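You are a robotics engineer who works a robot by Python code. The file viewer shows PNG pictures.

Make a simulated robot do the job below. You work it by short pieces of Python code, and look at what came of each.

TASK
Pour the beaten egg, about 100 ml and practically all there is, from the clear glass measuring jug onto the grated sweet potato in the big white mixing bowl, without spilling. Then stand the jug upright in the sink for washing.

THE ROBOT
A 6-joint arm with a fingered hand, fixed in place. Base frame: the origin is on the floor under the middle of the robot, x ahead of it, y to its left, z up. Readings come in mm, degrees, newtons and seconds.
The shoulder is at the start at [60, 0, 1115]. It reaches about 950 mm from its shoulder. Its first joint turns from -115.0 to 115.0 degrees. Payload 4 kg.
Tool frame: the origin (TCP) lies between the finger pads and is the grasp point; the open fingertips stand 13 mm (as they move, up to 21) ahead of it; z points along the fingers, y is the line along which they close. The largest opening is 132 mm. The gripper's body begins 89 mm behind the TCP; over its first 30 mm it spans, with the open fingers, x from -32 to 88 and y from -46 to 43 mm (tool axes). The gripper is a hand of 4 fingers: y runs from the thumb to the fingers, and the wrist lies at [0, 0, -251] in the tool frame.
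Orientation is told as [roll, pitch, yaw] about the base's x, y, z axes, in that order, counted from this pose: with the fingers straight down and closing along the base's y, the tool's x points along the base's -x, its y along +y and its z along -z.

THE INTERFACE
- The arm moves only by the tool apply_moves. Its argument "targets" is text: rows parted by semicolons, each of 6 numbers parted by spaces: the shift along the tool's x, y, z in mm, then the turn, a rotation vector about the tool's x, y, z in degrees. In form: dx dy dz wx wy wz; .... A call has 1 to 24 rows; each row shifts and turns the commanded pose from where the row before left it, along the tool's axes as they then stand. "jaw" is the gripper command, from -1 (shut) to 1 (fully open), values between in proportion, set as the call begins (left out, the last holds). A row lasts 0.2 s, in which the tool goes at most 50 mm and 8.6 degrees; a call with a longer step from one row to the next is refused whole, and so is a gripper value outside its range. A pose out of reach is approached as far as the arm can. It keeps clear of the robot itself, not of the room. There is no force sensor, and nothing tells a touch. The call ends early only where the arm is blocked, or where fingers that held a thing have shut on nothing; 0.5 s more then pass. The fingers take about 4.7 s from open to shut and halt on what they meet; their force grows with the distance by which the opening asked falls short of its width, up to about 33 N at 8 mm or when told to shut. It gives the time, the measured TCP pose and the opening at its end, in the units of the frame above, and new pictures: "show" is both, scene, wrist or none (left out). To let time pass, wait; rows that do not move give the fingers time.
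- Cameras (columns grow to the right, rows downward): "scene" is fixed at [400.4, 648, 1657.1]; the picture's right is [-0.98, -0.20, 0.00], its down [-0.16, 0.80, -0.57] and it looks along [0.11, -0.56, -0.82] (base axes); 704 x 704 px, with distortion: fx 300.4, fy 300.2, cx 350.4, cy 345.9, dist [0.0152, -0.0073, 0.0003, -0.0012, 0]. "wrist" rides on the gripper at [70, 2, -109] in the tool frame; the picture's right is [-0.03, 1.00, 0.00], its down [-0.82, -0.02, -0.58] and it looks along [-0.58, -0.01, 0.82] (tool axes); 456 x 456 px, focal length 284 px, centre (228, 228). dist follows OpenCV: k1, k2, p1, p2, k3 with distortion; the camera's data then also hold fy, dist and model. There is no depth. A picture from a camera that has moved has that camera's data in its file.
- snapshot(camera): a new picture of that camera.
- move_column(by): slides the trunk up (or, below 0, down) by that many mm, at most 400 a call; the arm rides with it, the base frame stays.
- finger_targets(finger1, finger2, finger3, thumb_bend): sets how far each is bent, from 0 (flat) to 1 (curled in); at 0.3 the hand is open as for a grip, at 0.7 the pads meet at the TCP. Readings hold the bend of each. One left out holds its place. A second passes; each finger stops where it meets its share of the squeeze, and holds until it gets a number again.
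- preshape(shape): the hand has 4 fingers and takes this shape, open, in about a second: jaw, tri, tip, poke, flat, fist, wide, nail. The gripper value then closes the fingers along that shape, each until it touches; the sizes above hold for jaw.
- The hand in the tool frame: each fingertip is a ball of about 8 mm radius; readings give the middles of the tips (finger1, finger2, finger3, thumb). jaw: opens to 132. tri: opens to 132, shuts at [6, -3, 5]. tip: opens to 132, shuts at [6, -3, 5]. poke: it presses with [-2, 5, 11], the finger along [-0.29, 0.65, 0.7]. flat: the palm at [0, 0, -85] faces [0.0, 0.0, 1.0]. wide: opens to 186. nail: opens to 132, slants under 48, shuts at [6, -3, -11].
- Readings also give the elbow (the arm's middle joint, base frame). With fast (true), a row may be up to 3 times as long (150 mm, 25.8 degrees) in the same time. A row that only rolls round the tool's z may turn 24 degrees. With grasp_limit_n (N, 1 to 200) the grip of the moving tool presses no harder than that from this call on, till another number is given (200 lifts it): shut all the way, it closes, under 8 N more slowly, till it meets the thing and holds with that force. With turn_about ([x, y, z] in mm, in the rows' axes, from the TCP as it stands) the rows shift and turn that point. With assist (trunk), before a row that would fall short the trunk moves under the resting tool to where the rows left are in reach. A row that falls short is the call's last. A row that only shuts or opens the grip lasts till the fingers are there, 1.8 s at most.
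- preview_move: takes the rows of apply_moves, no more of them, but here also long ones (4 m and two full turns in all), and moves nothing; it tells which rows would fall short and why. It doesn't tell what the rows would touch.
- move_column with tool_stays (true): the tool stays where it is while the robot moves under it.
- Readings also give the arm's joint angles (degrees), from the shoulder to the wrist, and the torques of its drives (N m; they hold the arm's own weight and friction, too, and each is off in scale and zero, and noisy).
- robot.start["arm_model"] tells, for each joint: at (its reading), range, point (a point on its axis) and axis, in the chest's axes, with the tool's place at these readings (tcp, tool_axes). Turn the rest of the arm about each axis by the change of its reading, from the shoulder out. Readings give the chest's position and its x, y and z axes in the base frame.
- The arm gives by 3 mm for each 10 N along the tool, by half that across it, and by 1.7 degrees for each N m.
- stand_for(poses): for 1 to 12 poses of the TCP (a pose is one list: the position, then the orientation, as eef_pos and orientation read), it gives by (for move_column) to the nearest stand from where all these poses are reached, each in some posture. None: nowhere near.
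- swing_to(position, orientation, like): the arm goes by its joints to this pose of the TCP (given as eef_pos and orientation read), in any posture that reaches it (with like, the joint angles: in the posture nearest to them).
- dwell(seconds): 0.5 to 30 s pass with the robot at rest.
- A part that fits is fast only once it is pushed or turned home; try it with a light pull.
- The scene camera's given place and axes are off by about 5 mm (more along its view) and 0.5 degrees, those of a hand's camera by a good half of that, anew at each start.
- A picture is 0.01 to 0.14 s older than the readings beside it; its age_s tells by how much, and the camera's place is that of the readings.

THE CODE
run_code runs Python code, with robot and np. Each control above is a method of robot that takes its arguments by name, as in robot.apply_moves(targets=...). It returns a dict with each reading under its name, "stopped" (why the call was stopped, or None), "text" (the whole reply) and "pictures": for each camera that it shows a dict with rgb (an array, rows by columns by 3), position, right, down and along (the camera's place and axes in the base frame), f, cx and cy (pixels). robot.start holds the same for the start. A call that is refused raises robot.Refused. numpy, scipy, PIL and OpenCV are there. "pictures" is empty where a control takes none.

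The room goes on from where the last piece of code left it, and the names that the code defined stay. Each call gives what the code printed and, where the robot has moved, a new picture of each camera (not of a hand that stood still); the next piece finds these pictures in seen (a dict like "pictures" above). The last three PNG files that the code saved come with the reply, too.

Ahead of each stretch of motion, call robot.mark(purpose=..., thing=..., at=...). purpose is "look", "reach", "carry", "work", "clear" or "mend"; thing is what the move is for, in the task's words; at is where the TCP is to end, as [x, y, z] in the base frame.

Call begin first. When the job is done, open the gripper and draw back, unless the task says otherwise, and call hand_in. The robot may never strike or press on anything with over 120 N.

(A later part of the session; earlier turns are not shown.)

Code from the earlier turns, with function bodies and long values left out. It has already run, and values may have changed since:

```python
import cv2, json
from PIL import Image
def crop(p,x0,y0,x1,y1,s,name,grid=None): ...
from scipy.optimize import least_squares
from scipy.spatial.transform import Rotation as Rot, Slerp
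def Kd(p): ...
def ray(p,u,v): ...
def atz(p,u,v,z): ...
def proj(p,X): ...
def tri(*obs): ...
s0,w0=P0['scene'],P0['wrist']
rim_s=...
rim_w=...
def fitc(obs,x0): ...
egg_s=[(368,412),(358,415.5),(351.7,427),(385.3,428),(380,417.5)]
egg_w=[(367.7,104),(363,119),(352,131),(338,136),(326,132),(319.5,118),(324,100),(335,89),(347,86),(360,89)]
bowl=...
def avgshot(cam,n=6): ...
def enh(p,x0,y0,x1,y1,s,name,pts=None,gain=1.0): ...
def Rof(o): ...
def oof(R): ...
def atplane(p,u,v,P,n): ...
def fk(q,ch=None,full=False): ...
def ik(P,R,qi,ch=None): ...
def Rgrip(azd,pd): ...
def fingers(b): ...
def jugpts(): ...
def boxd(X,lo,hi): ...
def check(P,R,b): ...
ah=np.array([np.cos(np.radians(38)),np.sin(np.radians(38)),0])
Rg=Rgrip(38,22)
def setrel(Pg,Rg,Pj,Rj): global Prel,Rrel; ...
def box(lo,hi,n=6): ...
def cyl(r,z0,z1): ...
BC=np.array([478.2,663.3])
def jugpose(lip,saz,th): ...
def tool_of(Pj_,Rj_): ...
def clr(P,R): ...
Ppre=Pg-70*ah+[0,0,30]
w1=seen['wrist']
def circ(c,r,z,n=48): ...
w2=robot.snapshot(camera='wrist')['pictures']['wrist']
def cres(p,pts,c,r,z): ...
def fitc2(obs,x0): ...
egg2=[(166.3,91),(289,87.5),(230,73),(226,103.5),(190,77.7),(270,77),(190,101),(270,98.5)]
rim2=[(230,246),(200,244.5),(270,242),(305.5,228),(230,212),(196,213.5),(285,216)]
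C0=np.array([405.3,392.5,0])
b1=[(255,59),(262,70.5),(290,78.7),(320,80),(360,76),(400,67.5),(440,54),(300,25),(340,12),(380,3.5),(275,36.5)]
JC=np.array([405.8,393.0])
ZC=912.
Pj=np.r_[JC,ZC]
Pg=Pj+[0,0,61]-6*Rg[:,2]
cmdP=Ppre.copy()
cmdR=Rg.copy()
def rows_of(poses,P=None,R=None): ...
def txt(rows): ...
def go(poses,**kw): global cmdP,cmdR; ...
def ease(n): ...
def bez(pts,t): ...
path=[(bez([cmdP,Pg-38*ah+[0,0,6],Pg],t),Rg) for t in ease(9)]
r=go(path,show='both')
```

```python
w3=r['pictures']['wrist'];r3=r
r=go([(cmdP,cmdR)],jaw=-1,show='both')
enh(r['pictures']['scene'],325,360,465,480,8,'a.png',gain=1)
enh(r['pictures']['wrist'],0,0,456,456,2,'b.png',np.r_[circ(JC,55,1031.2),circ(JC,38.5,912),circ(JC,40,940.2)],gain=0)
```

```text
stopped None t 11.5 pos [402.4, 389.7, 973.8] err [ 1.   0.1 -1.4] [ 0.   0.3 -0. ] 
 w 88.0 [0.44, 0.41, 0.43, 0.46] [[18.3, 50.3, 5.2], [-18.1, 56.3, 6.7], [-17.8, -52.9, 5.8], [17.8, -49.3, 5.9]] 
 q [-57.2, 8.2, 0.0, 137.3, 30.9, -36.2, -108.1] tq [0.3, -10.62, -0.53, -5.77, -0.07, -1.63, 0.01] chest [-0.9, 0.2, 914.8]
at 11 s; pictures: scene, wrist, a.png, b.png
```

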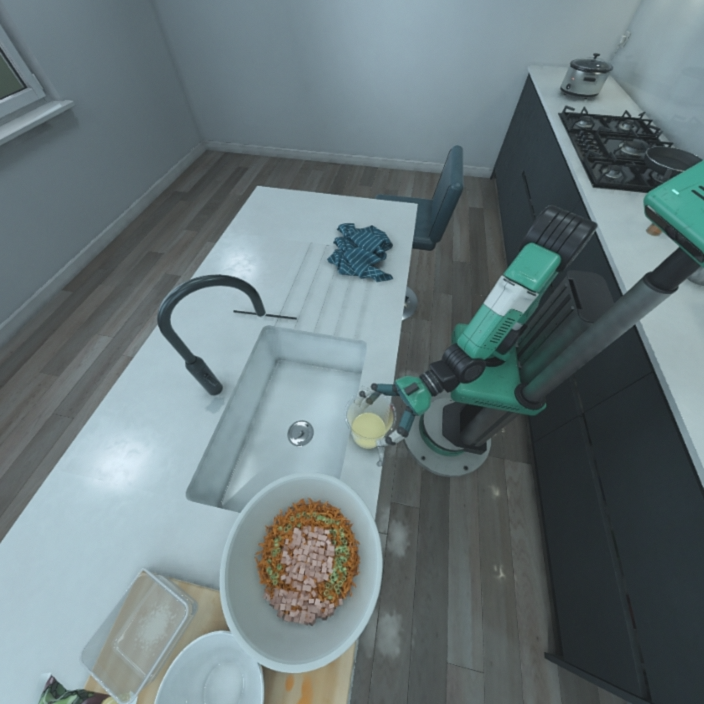

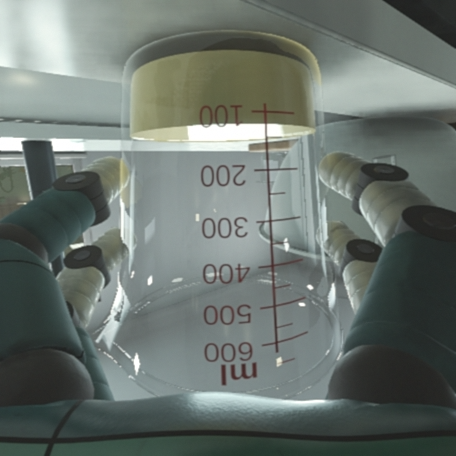

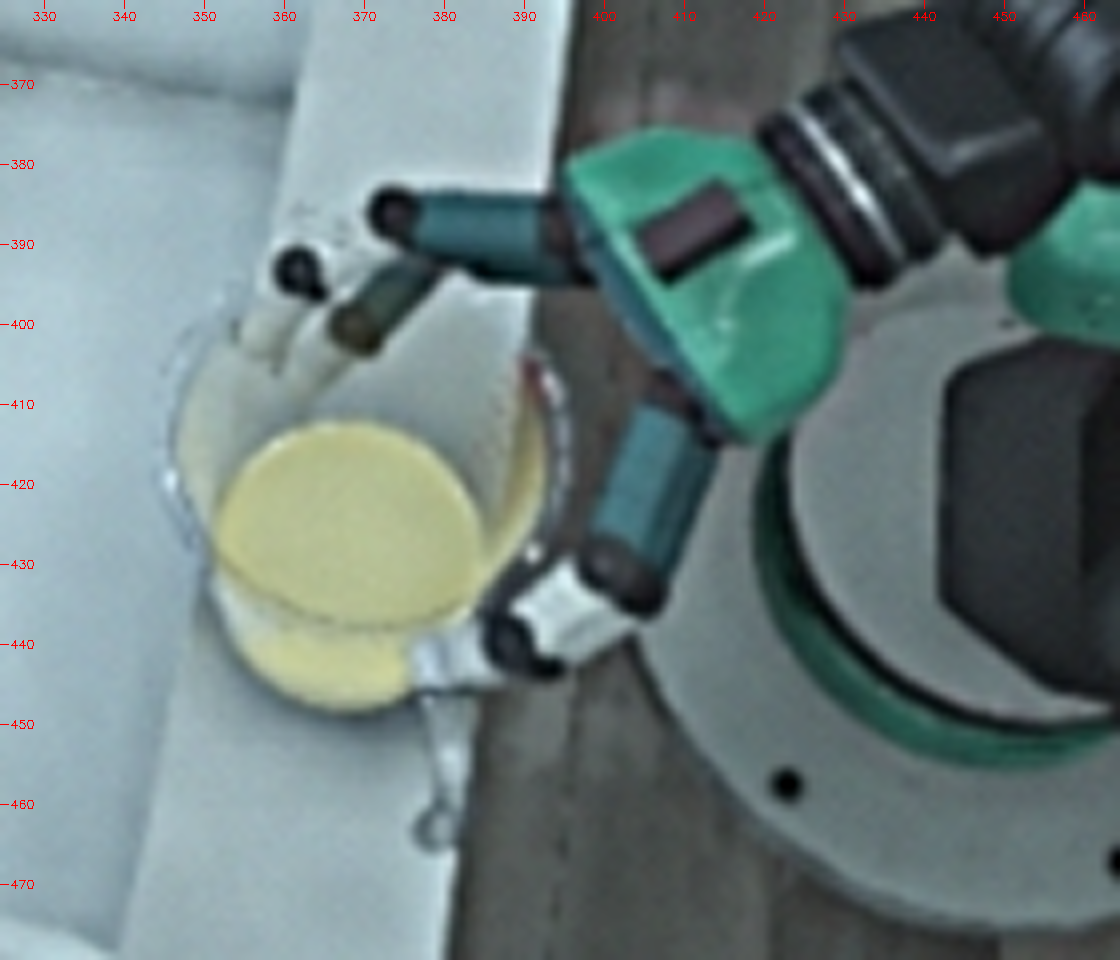

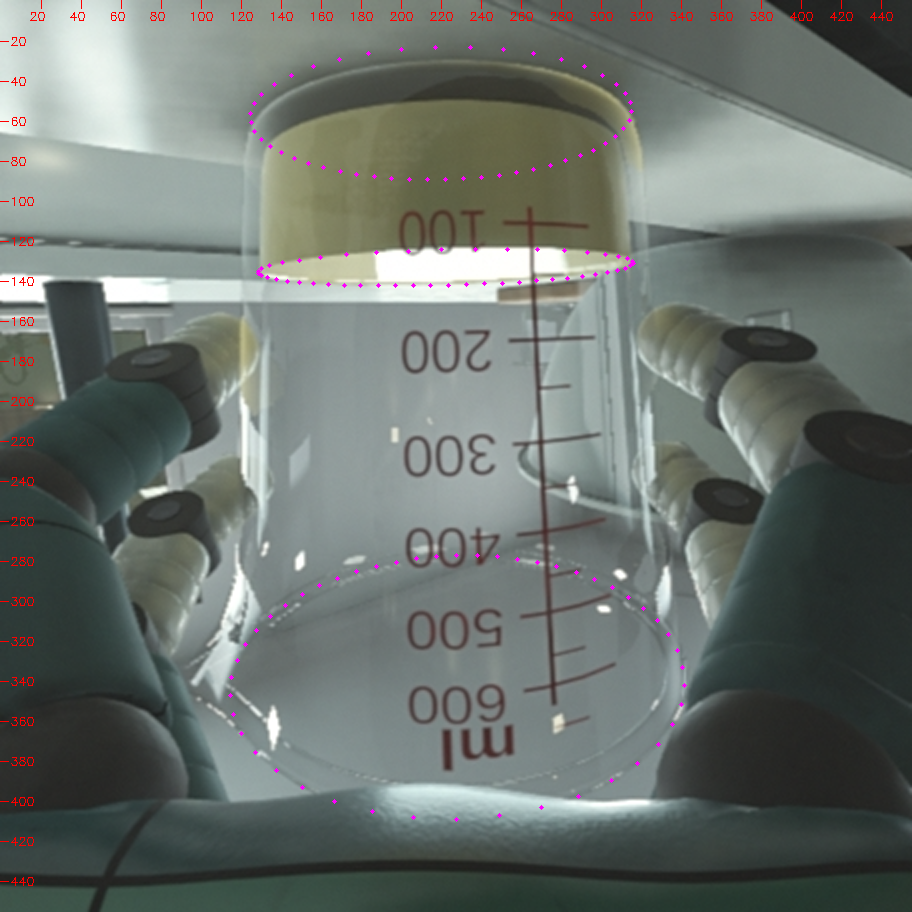

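```python
r4=r;w4=r['pictures']['wrist']
robot.mark(purpose="carry",thing="clear glass measuring jug",at=[420,730,1135])
r=robot.move_column(by=200);print(r['text'])
cmdP=cmdP+[0,0,200]
r5=r;w5=robot.snapshot(camera='wrist')['pictures']['wrist']
Image.fromarray(np.hstack([cv2.resize(w['rgb'],None,fx=1.6,fy=1.6) for w in (w4,w5)])).save('a.png')
```

```text
t: 14.6
eef_pos: [403.0, 389.2, 1174.4]
orientation: [-0.1, -67.8, 37.9]
gripper_width: 87.5
shape: jaw
bend: [0.44, 0.41, 0.43, 0.46]
fingertips: [[18.3, 50.3, 5.2], [-18.1, 56.3, 6.7], [-17.8, -52.9, 5.8], [19.1, -48.7, 5.8]]
joint angles: [-57.2, 8.2, 0.0, 137.4, 30.9, -36.5, -108.2]
joint torques: [-0.54, -12.72, -0.63, -7.4, -0.44, -2.29, 0.08]
elbow: [107.1, 78.2, 1497.2]
trunk travel left (down, up): [-822.0, 168.0]
chest position: [0.5, 0.1, 1115.6]
chest axes: [[1.0, 0.0, -0.0003], [0.0, 1.0, -0.0002], [0.0003, 0.0002, 1.0]]
at 15 s; pictures: scene, wrist, a.png
```

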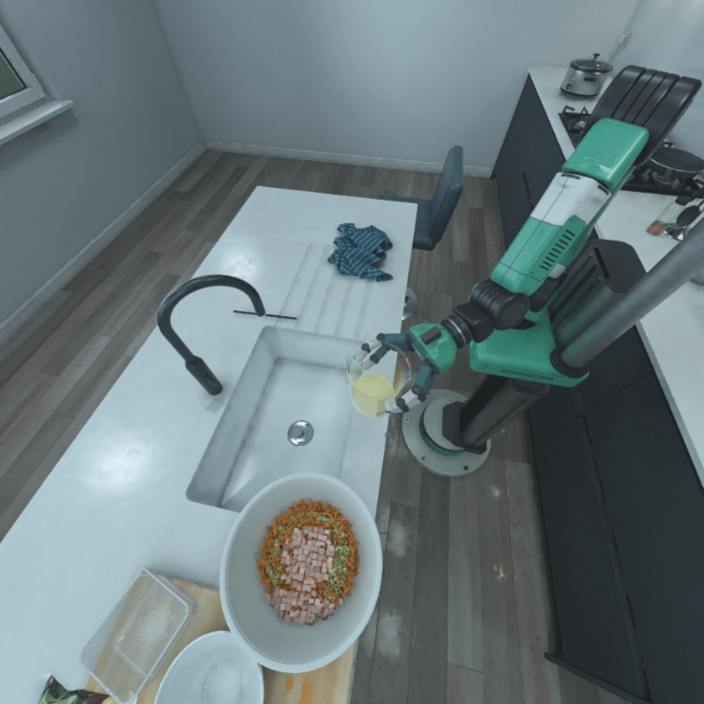

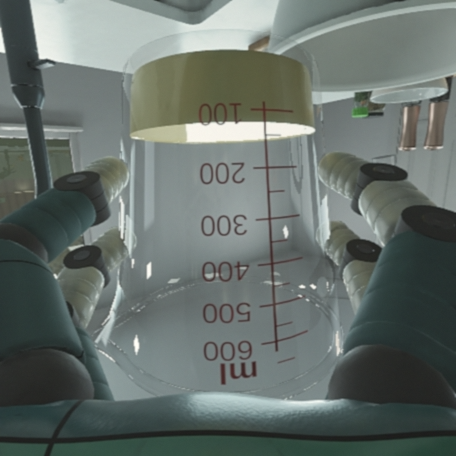

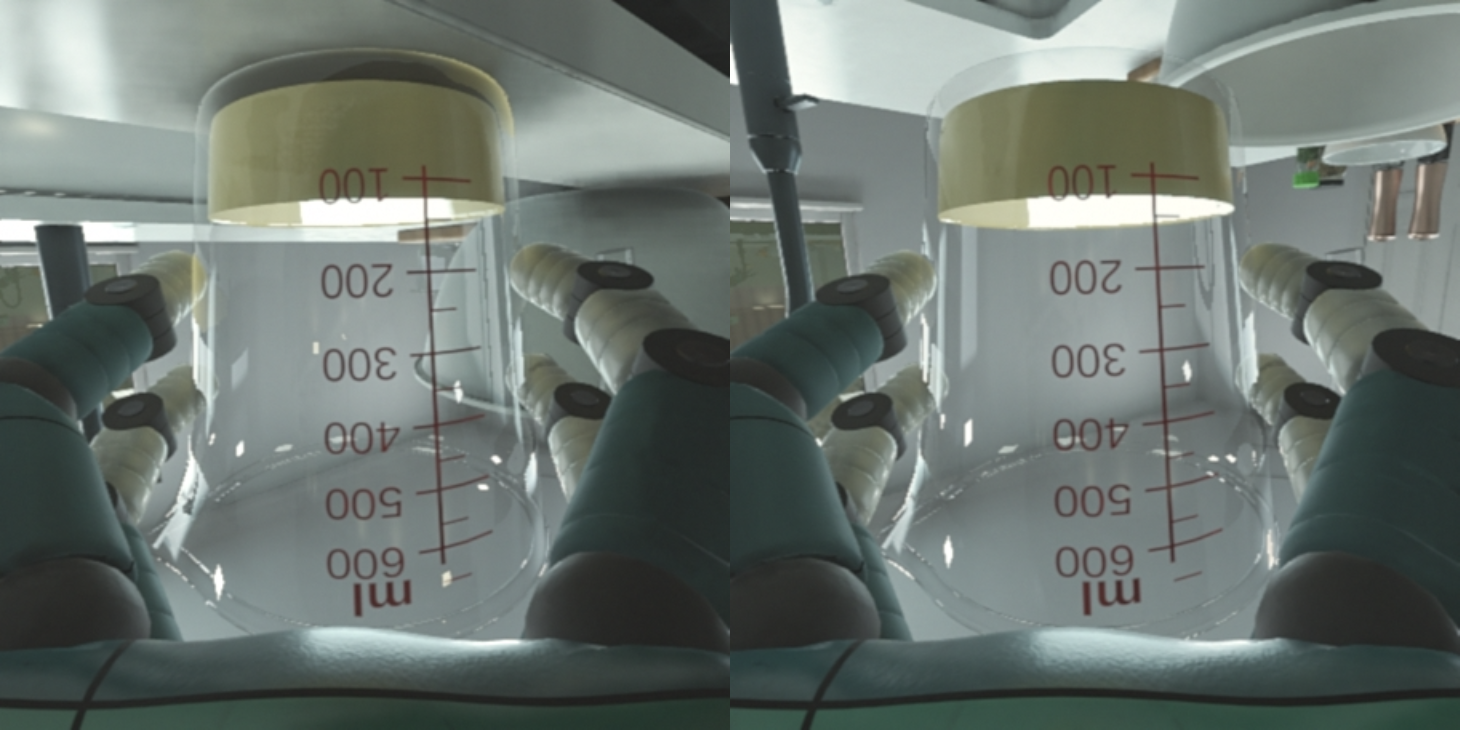

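```python
from scipy.interpolate import PchipInterpolator as PC
setrel(np.array(r4['eef_pos']),Rof(r4['orientation']),np.array([406.8,392.6,911.7]),Rot.from_euler('z',-64.5,degrees=True).as_matrix())
LIP=np.array([68.5,0,121])
def fing2(ty):
    sp=[]
    for x,sy in((18,1),(-18,1),(-18,-1),(18,-1)):
        J=np.array([(25.5,-88),(59,-46),(ty+8 if ty<60 else 70,-15),(ty,5.5)])
        for k,rr in enumerate((12,10.5,8.5)):
            for t in np.linspace(0,1,7): y,z=J[k]*(1-t)+J[k+1]*t;sp.append([x,sy*y,z,rr])
    return np.array(sp)
HP=np.r_[box([-33,-46,-138],[33,46,-85],9),box([55,-16,-145],[92,18,-119]),box([55,-16,-119],[85,18,-104]),cyl(32,-138,-175),cyl(48,-175,-220)]
HS=np.r_[np.c_[HP,np.zeros(len(HP))],fing2(53),[[0,0,-251,60]]]
def jug_of(P,R): return P+R@Prel,R@Rrel
SAZ=-54
sd=np.array([np.cos(np.radians(SAZ)),np.sin(np.radians(SAZ)),0])
lipz=PC([30,40,55,65,75,85,95,115],[1152,1131,1103,1087,1079,1073,1070,1068])
lips=PC([30,60,85,115],[-5,-3,0,3])
def pourpose(th): return tool_of(*jugpose(np.r_[BC,float(lipz(th))]+float(lips(th))*sd,SAZ,th))
def sim(path,q,ch=None,every=1):
    for i,(P,R) in enumerate(path):
        qn,e=ik(P,R,q,ch);pj,rj=jug_of(P,R)
        if i%every==0 or i==len(path)-1: print(i,P,'tilt',round(np.degrees(np.arccos(min(1,rj[2,2])))),'lip',pj+rj@LIP,clr(P,R),qn,'dq',round(np.abs(qn-q).max(),1),round(e,1))
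        q=qn
    return q
PA,RA=pourpose(45)
sl=Slerp([0,1],Rot.from_matrix([cmdR,RA]))
carry=[(bez([cmdP,[410,600,1172],PA],t),sl(t**2.0).as_matrix()) for t in ease(22)]
q=sim(carry,np.array(r['joint angles']))
q=sim([pourpose(t) for t in range(50,116,5)],q)
print(robot.preview_move(targets=txt(rows_of(carry)))['text'])
pj,rj=jug_of(np.array(r['eef_pos']),Rof(r['orientation']))
enh(seen['scene'],325,310,465,450,7,'a.png',np.r_[circ([0,0],55,119.5,24),[LIP],[[-90,0,39]]]@rj.T+pj,gain=1)
```

```text
0 [ 401.5  392.1 1175.2] tilt 0 lip [ 435.2  333.2 1234.3] (124, 157, 1134) [ -57.5    8.1    0.   137.1   31.6  -36.2 -108.8] dq 0.7 0.0
1 [ 401.8  399.3 1175.1] tilt 0 lip [ 435.5  340.4 1234.1] (118, 152, 1134) [ -58.2    8.8    0.   136.    32.8  -36.1 -109.6] dq 1.2 0.0
2 [ 402.3  410.7 1174.8] tilt 0 lip [ 436.   351.8 1233.8] (109, 144, 1134) [ -59.2   10.     0.   134.3   34.6  -36.  -110.8] dq 1.8 0.0
3 [ 402.9  425.7 1174.4] tilt 0 lip [ 436.8  366.6 1233. ] (98, 135, 1133) [ -60.3   11.6    0.   132.    36.6  -35.9 -112. ] dq 2.3 0.0
4 [ 403.7  443.6 1173.7] tilt 1 lip [ 437.9  384.2 1231.8] (85, 125, 1133) [ -61.6   13.5    0.   129.3   38.7  -35.6 -113.2] dq 2.7 0.0
5 [ 404.6  463.9 1172.7] tilt 1 lip [ 439.3  403.9 1230. ] (74, 116, 1131) [ -62.7   15.7    0.   126.1   40.5  -35.2 -114. ] dq 3.1 0.0
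6 [ 405.5  486.  1171.3] tilt 2 lip [ 441.1  425.3 1227.3] (66, 108, 1129) [ -63.8   18.     0.   122.7   42.   -34.7 -114.4] dq 3.4 0.0
7 [ 406.6  509.3 1169.6] tilt 4 lip [ 443.3  447.6 1223.7] (61, 102, 1126) [ -64.7   20.5    0.   119.1   42.9  -34.  -113.9] dq 3.6 0.0
8 [ 407.7  533.3 1167.4] tilt 6 lip [ 445.8  470.3 1219. ] (57, 97, 1123) [ -65.4   23.1    0.   115.3   43.1  -33.3 -112.7] dq 3.7 0.0
9 [ 408.9  557.5 1164.7] tilt 8 lip [ 448.6  493.  1213.2] (52, 85, 1119) [ -65.9   25.7    0.   111.6   42.4  -32.5 -110.3] dq 3.8 0.0
10 [ 410.1  581.4 1161.7] tilt 11 lip [ 451.7  515.4 1206.3] (47, 78, 1115) [ -66.2   28.4    0.   107.9   40.9  -31.6 -106.9] dq 3.7 0.0
11 [ 411.3  604.6 1158.3] tilt 14 lip [ 455.   537.1 1198.4] (46, 75, 1109) [ -66.4   31.1    0.   104.3   38.4  -30.9 -102.2] dq 4.6 0.0
12 [ 412.4  626.8 1154.5] tilt 18 lip [ 458.4  557.8 1189.4] (48, 71, 1104) [-66.5  33.7   0.  100.9  35.1 -30.5 -96.5] dq 5.7 0.0
13 [ 413.6  647.6 1150.5] tilt 22 lip [ 461.7  577.4 1179.8] (48, 70, 1098) [-66.4  36.4   0.   97.7  31.  -30.3 -89.9] dq 6.6 0.0
14 [ 414.6  666.7 1146.4] tilt 26 lip [ 464.8  595.8 1169.6] (46, 64, 1092) [-66.3  38.9   0.   94.7  26.7 -30.5 -82.9] dq 7.0 0.0
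15 [ 415.6  683.9 1142.4] tilt 30 lip [ 467.7  612.6 1159.4] (43, 55, 1086) [-66.2  41.4   0.   91.9  22.3 -31.1 -75.9] dq 7.0 0.0
16 [ 416.5  699.  1138.5] tilt 34 lip [ 470.1  627.6 1149.5] (37, 47, 1081) [-66.   43.7   0.   89.4  18.3 -32.  -69.3] dq 6.6 0.0
17 [ 417.3  711.8 1135. ] tilt 37 lip [ 472.2  640.7 1140.4] (32, 42, 1076) [-65.8  45.8   0.   87.1  14.9 -33.  -63.5] dq 5.8 0.0
18 [ 418.   722.1 1131.9] tilt 41 lip [ 473.7  651.5 1132.6] (26, 37, 1071) [-65.7  47.6   0.   85.2  12.3 -34.  -58.8] dq 4.7 0.0
19 [ 418.5  729.7 1129.6] tilt 43 lip [ 474.9  659.7 1126.5] (21, 35, 1067) [-65.6  49.    0.   83.7  10.4 -34.9 -55.2] dq 3.5 0.0
20 [ 418.8  734.4 1128. ] tilt 44 lip [ 475.5  664.9 1122.6] (18, 33, 1065) [-65.6  49.9   0.   82.7   9.2 -35.5 -53. ] dq 2.2 0.0
21 [ 418.9  736.1 1127.5] tilt 45 lip [ 475.7  666.7 1121.2] (17, 33, 1064) [-65.6  50.2   0.   82.4   8.9 -35.7 -52.3] dq 0.8 0.0
0 [ 419.6  735.1 1125.9] tilt 50 lip [ 476.   666.4 1111.9] (14, 33, 1059) [-65.2  50.9   0.   83.1   6.9 -39.2 -46.1] dq 6.1 0.0
1 [ 420.8  733.5 1124.7] tilt 55 lip [ 476.2  666.1 1103. ] (12, 29, 1055) [-64.9  51.7   0.   83.8   5.5 -42.6 -40.5] dq 5.6 0.0
2 [ 422.3  731.3 1123.4] tilt 60 lip [ 476.4  665.7 1094.2] (12, 23, 1052) [-64.6  52.6   0.   84.4   4.6 -46.2 -35.2] dq 5.3 0.0
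3 [ 424.3  728.6 1123.5] tilt 65 lip [ 476.7  665.3 1087. ] (15, 19, 1050) [-64.3  53.3   0.   84.8   4.  -49.5 -30.2] dq 5.0 0.0
4 [ 426.7  725.3 1126.1] tilt 70 lip [ 477.1  664.8 1082.5] (21, 17, 1050) [-64.   53.8   0.   85.3   3.7 -52.6 -25.4] dq 4.8 0.0
5 [ 429.5  721.5 1129.2] tilt 75 lip [ 477.5  664.3 1079. ] (29, 17, 1045) [-63.8  54.3   0.   85.7   3.6 -55.5 -20.8] dq 4.6 0.0
6 [ 432.6  717.2 1132.2] tilt 80 lip [ 477.9  663.8 1075.6] (36, 16, 1039) [-63.5  54.8   0.   86.    3.8 -58.5 -16.3] dq 4.5 0.0
7 [ 436.   712.5 1135.4] tilt 85 lip [ 478.2  663.3 1073. ] (44, 17, 1033) [-63.3  55.2   0.   86.3   4.2 -61.2 -11.9] dq 4.4 0.0
8 [ 439.7  707.4 1139. ] tilt 90 lip [ 478.5  662.9 1071.2] (53, 18, 1029) [-63.1  55.7   0.   86.5   4.8 -63.9  -7.6] dq 4.3 0.0
9 [ 443.6  702.1 1142.7] tilt 95 lip [ 478.8  662.4 1070. ] (63, 20, 1024) [-62.9  56.    0.   86.7   5.6 -66.4  -3.3] dq 4.3 0.0
10 [ 447.7  696.4 1146.2] tilt 100 lip [ 479.1  662.  1069.2] (72, 19, 1020) [-62.8  56.4   0.   86.8   6.5 -68.7   0.9] dq 4.2 0.0
11 [ 452.1  690.4 1149.3] tilt 105 lip [ 479.4  661.6 1068.6] (81, 18, 1016) [-62.6  56.8   0.   86.9   7.6 -71.    5.1] dq 4.2 0.0
12 [ 456.6  684.2 1152. ] tilt 110 lip [ 479.7  661.2 1068.2] (90, 17, 1012) [-62.6  57.2   0.   87.    8.9 -73.1   9.4] dq 4.2 0.0
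13 [ 461.2  677.8 1154.3] tilt 115 lip [ 480.   660.9 1068. ] (94, 16, 1009) [-62.5  57.6   0.   87.   10.3 -75.1  13.6] dq 4.2 0.0
every row is in reach
fingertips at the last pose, as now bent (base frame): [[381.0, 767.0, 1149.0], [402.0, 761.0, 1178.0], [465.0, 713.0, 1102.0], [439.0, 725.0, 1079.0]]
at 15 s; pictures: scene, wrist, a.png
```

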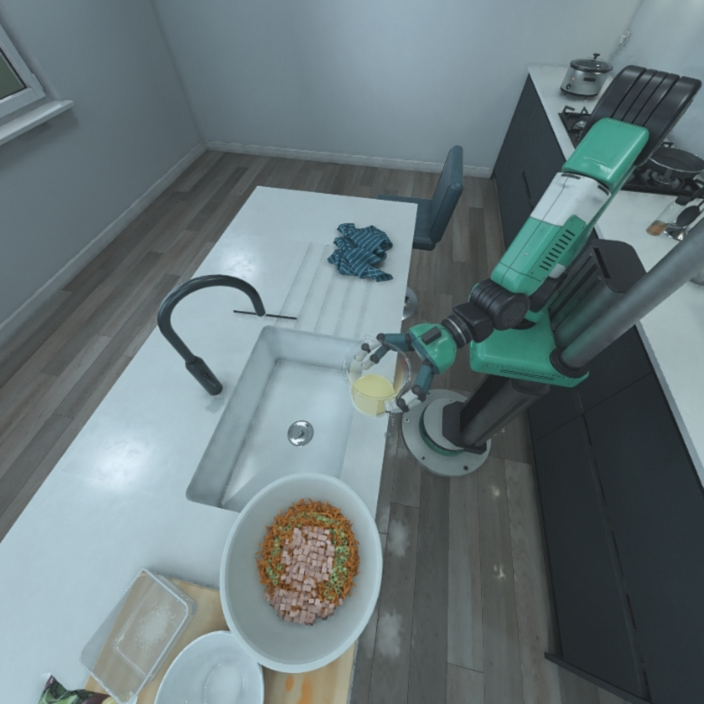

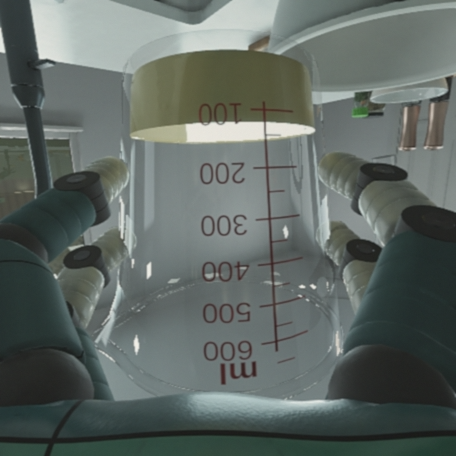

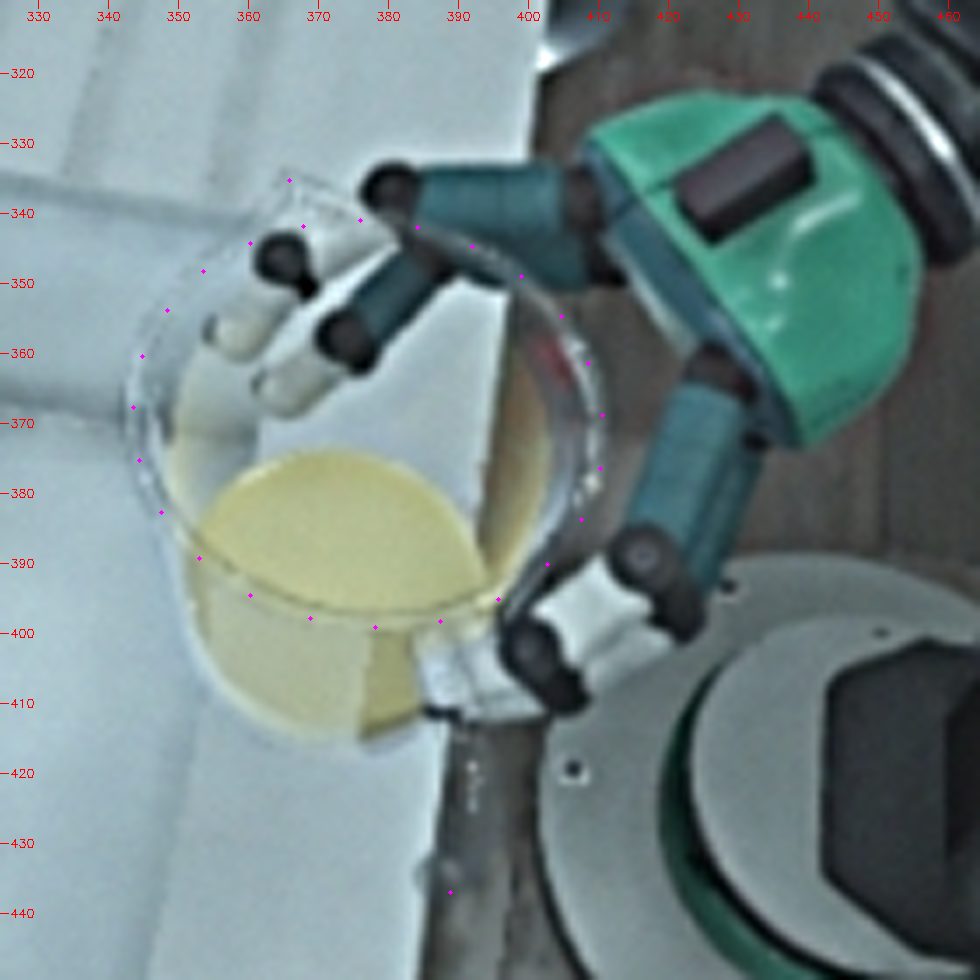

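```python
lipz=PC([30,40,55,65,75,85,95,115],[1154,1134,1107,1090,1080,1074,1071,1069])
PA,RA=pourpose(45)
sl=Slerp([0,1],Rot.from_matrix([cmdR,RA]))
carry=[(bez([cmdP,[410,600,1172],PA],t),sl(t**2.0).as_matrix()) for t in ease(22)]
robot.mark(purpose="carry",thing="clear glass measuring jug",at=[float(v) for v in PA])
r=go(carry,show='both')
def view(r):
    pj,rj=jug_of(np.array(r['eef_pos']),Rof(r['orientation']))
    print('lip',pj+rj@LIP,'tilt',np.degrees(np.arccos(rj[2,2])),clr(np.array(r['eef_pos']),Rof(r['orientation'])))
    enh(r['pictures']['scene'],210,460,450,704,4,'a.png',[pj+rj@LIP],gain=0.5)
    enh(r['pictures']['wrist'],0,0,456,456,2,'b.png',[pj+rj@LIP],gain=0)
view(r)
```

```text
stopped None t 19.5 pos [420.2, 736.8, 1129.7] err [ 1.3  0.7 -1.3] [ 0.1 -0.1 -0. ] 
 w 87.1 [0.44, 0.41, 0.43, 0.47] [[18.5, 50.6, 6.8], [-18.1, 56.3, 6.7], [-17.8, -52.9, 5.8], [19.1, -48.7, 5.8]] 
 q [-65.6, 50.3, 0.0, 81.9, 8.9, -35.5, -52.4] tq [0.07, -26.08, -0.56, -8.78, -0.21, -2.65, 0.13] chest [0.5, 0.4, 1115.6]
lip [ 477.1  667.4 1123.4] tilt 45.0458033676058 (18, 33, 1066)
at 20 s; pictures: scene, wrist, a.png, b.png
```

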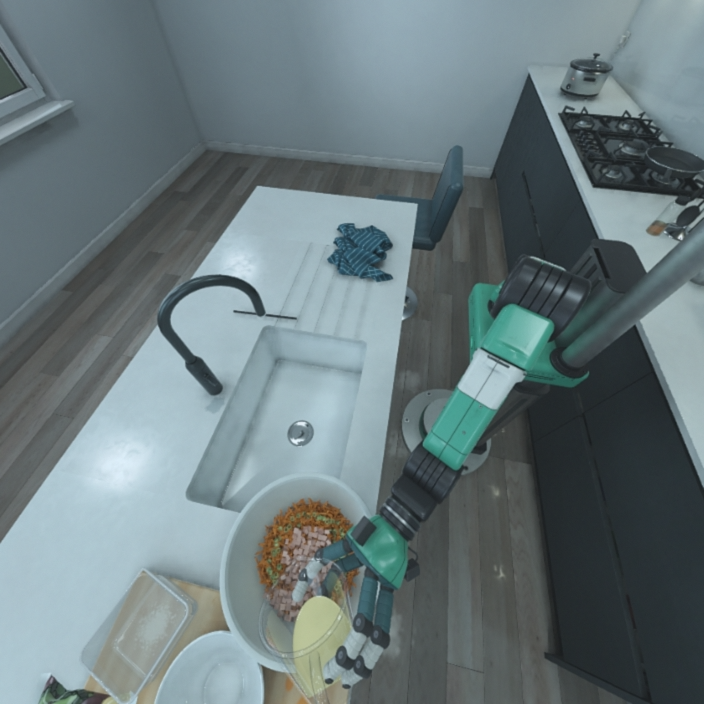

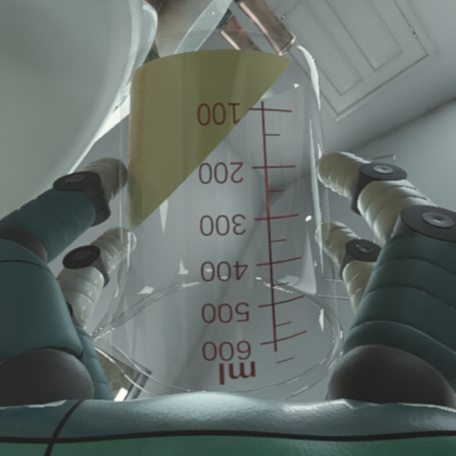

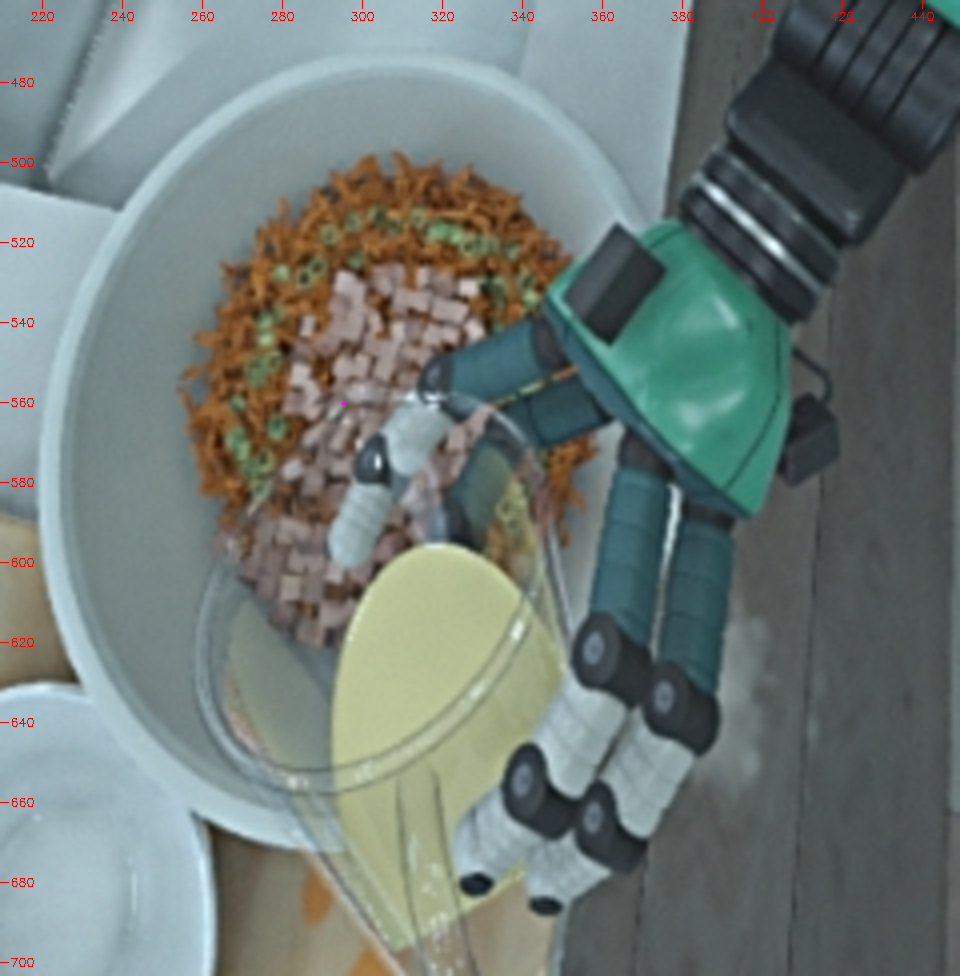

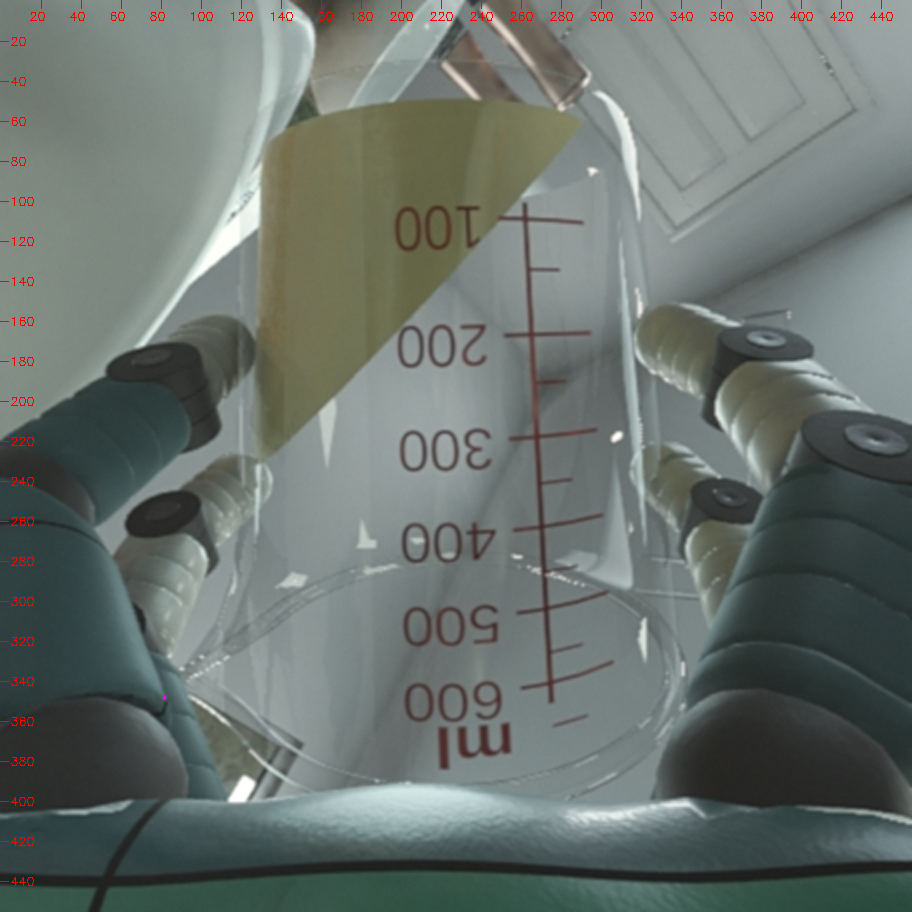

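```python
ths=PC([0,2,8,12,24],[45,47.5,57.5,61.5,72])(np.arange(1,25))
robot.mark(purpose="work",thing="beaten egg, from the jug onto the grated sweet potato in the big white mixing bowl",at=[float(v) for v in pourpose(112)[0]])
r=go([pourpose(t) for t in ths],show='both');view(r)
```

```text
stopped None t 24.7 pos [428.0, 725.4, 1127.0] err [ 0.2  1.6 -1.7] [-0.2 -0.2  0. ] 
 w 87.0 [0.44, 0.41, 0.43, 0.47] [[18.5, 50.6, 6.8], [-18.1, 56.3, 6.7], [-17.8, -52.9, 5.8], [19.1, -48.7, 5.8]] 
 q [-63.9, 54.2, 0.0, 85.0, 3.6, -53.4, -23.9] tq [-0.35, -25.8, -0.33, -8.12, -0.11, -2.64, 0.16] chest [0.5, 0.4, 1115.6]
lip [ 477.6  666.1 1081.1] tilt 71.74244735687603 (24, 16, 1049)
at 25 s; pictures: scene, wrist, a.png, b.png
```

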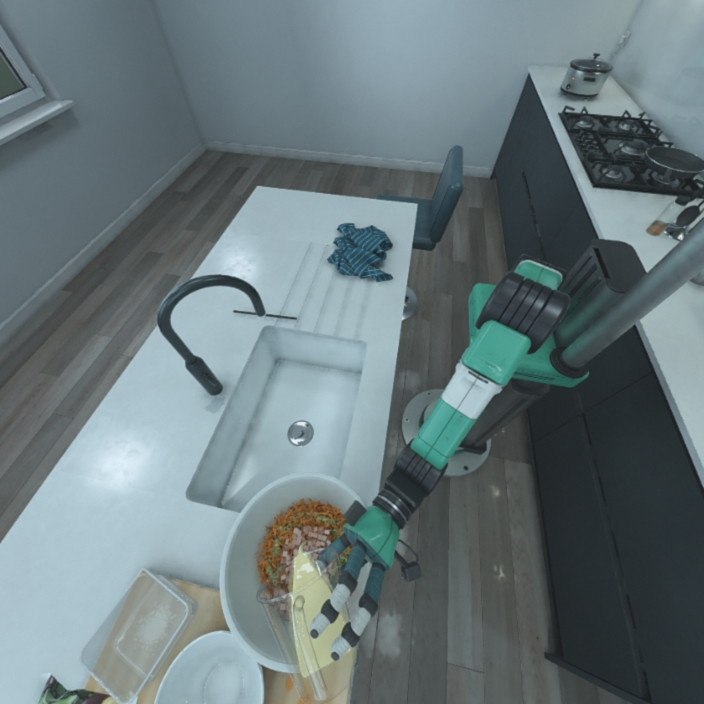

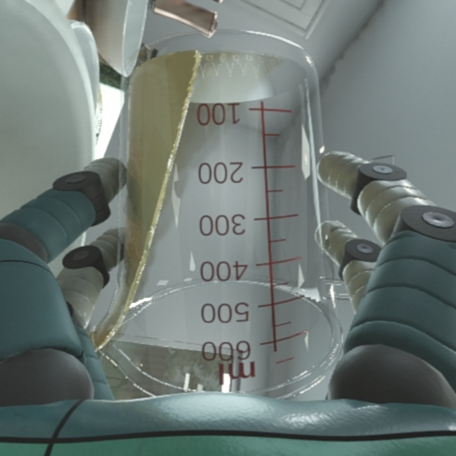

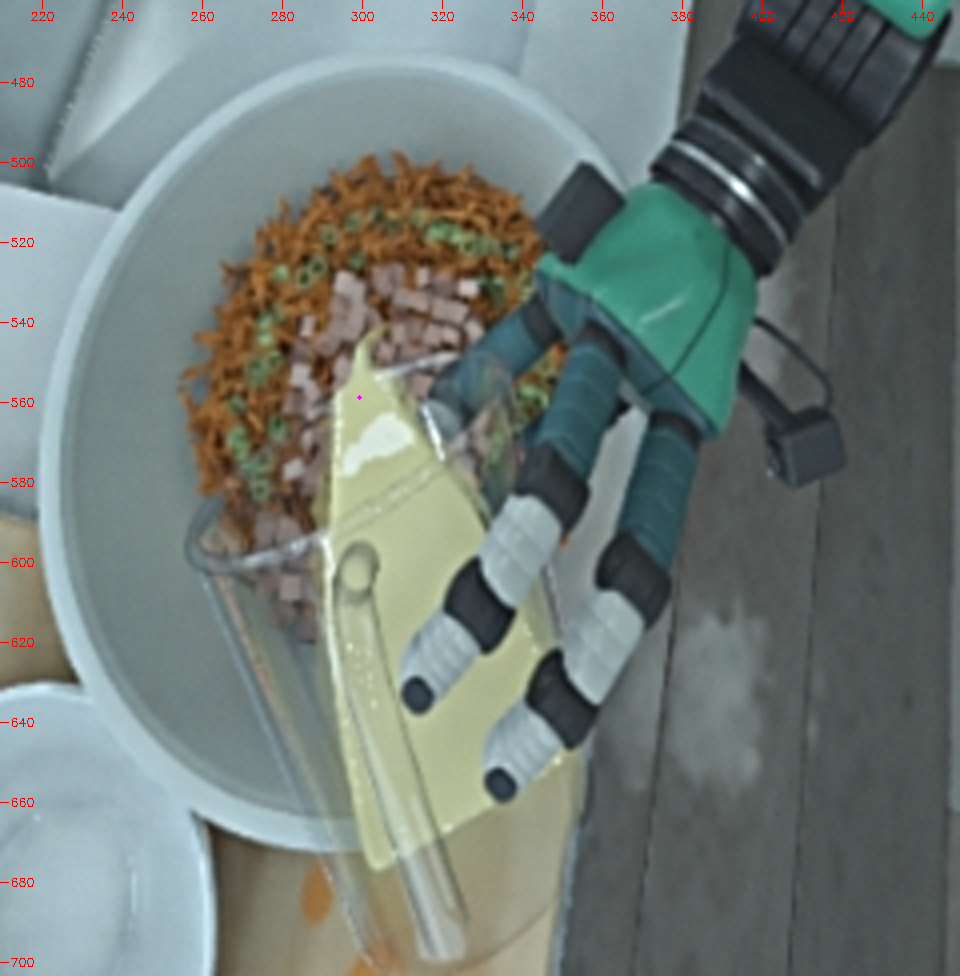

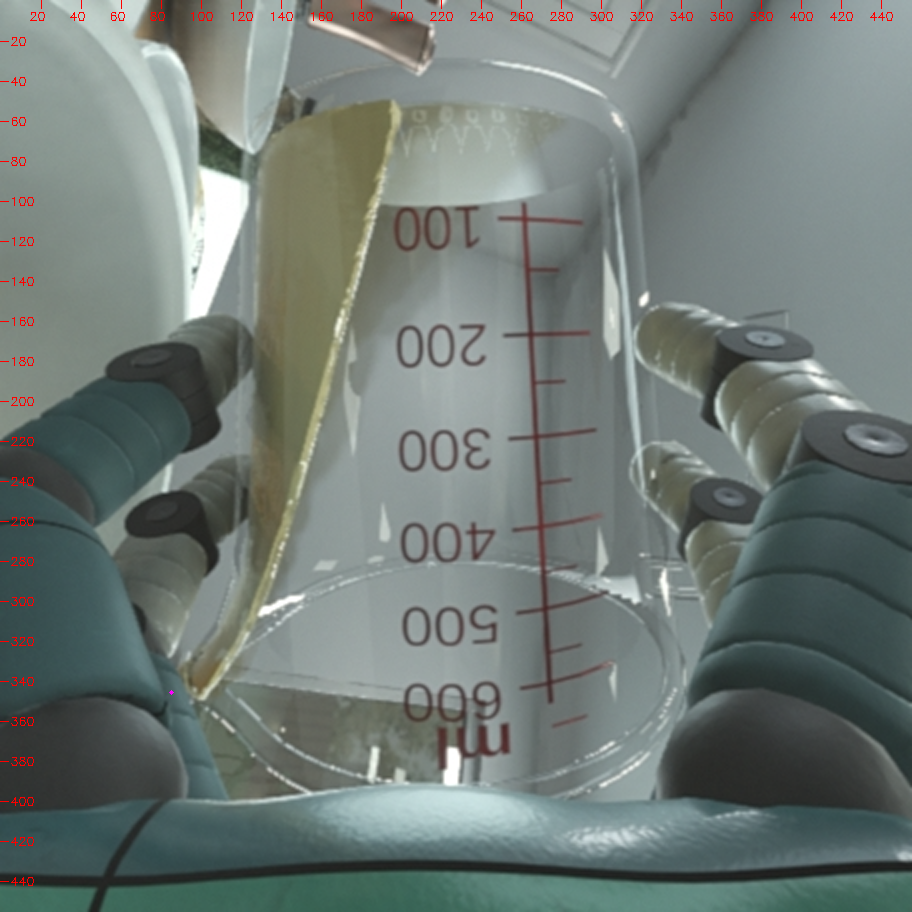

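```python
ths=PC([0,6,12,17,22,24],[72,78,86,98,112,115])(np.arange(1,25))
r=go([pourpose(t) for t in ths],show='both');rp=r
robot.dwell(seconds=4)
r=dict(r);r['pictures']={c:robot.snapshot(camera=c)['pictures'][c] for c in('scene','wrist')}
enh(rp['pictures']['scene'],210,460,450,704,4,'c.png',gain=0.5)
view(r)
```

```text
stopped None t 33.2 pos [462.4, 677.7, 1154.0] err [ 1.2 -0.1 -1.3] [-0.2 -0.1 -0.1] 
 w 87.1 [0.44, 0.41, 0.43, 0.47] [[18.5, 50.6, 6.8], [-18.1, 56.3, 6.7], [-17.8, -52.9, 5.8], [18.1, -49.3, 5.8]] 
 q [-62.5, 57.8, 0.0, 86.7, 10.3, -74.9, 13.3] tq [-0.24, -25.91, -0.64, -7.0, -0.26, -2.26, 0.1] chest [0.4, 0.2, 1115.6]
lip [ 481.2  660.4 1067.8] tilt 114.78836487453792 (93, 15, 1009)
at 37 s; pictures: scene, wrist, c.png, a.png, b.png
```

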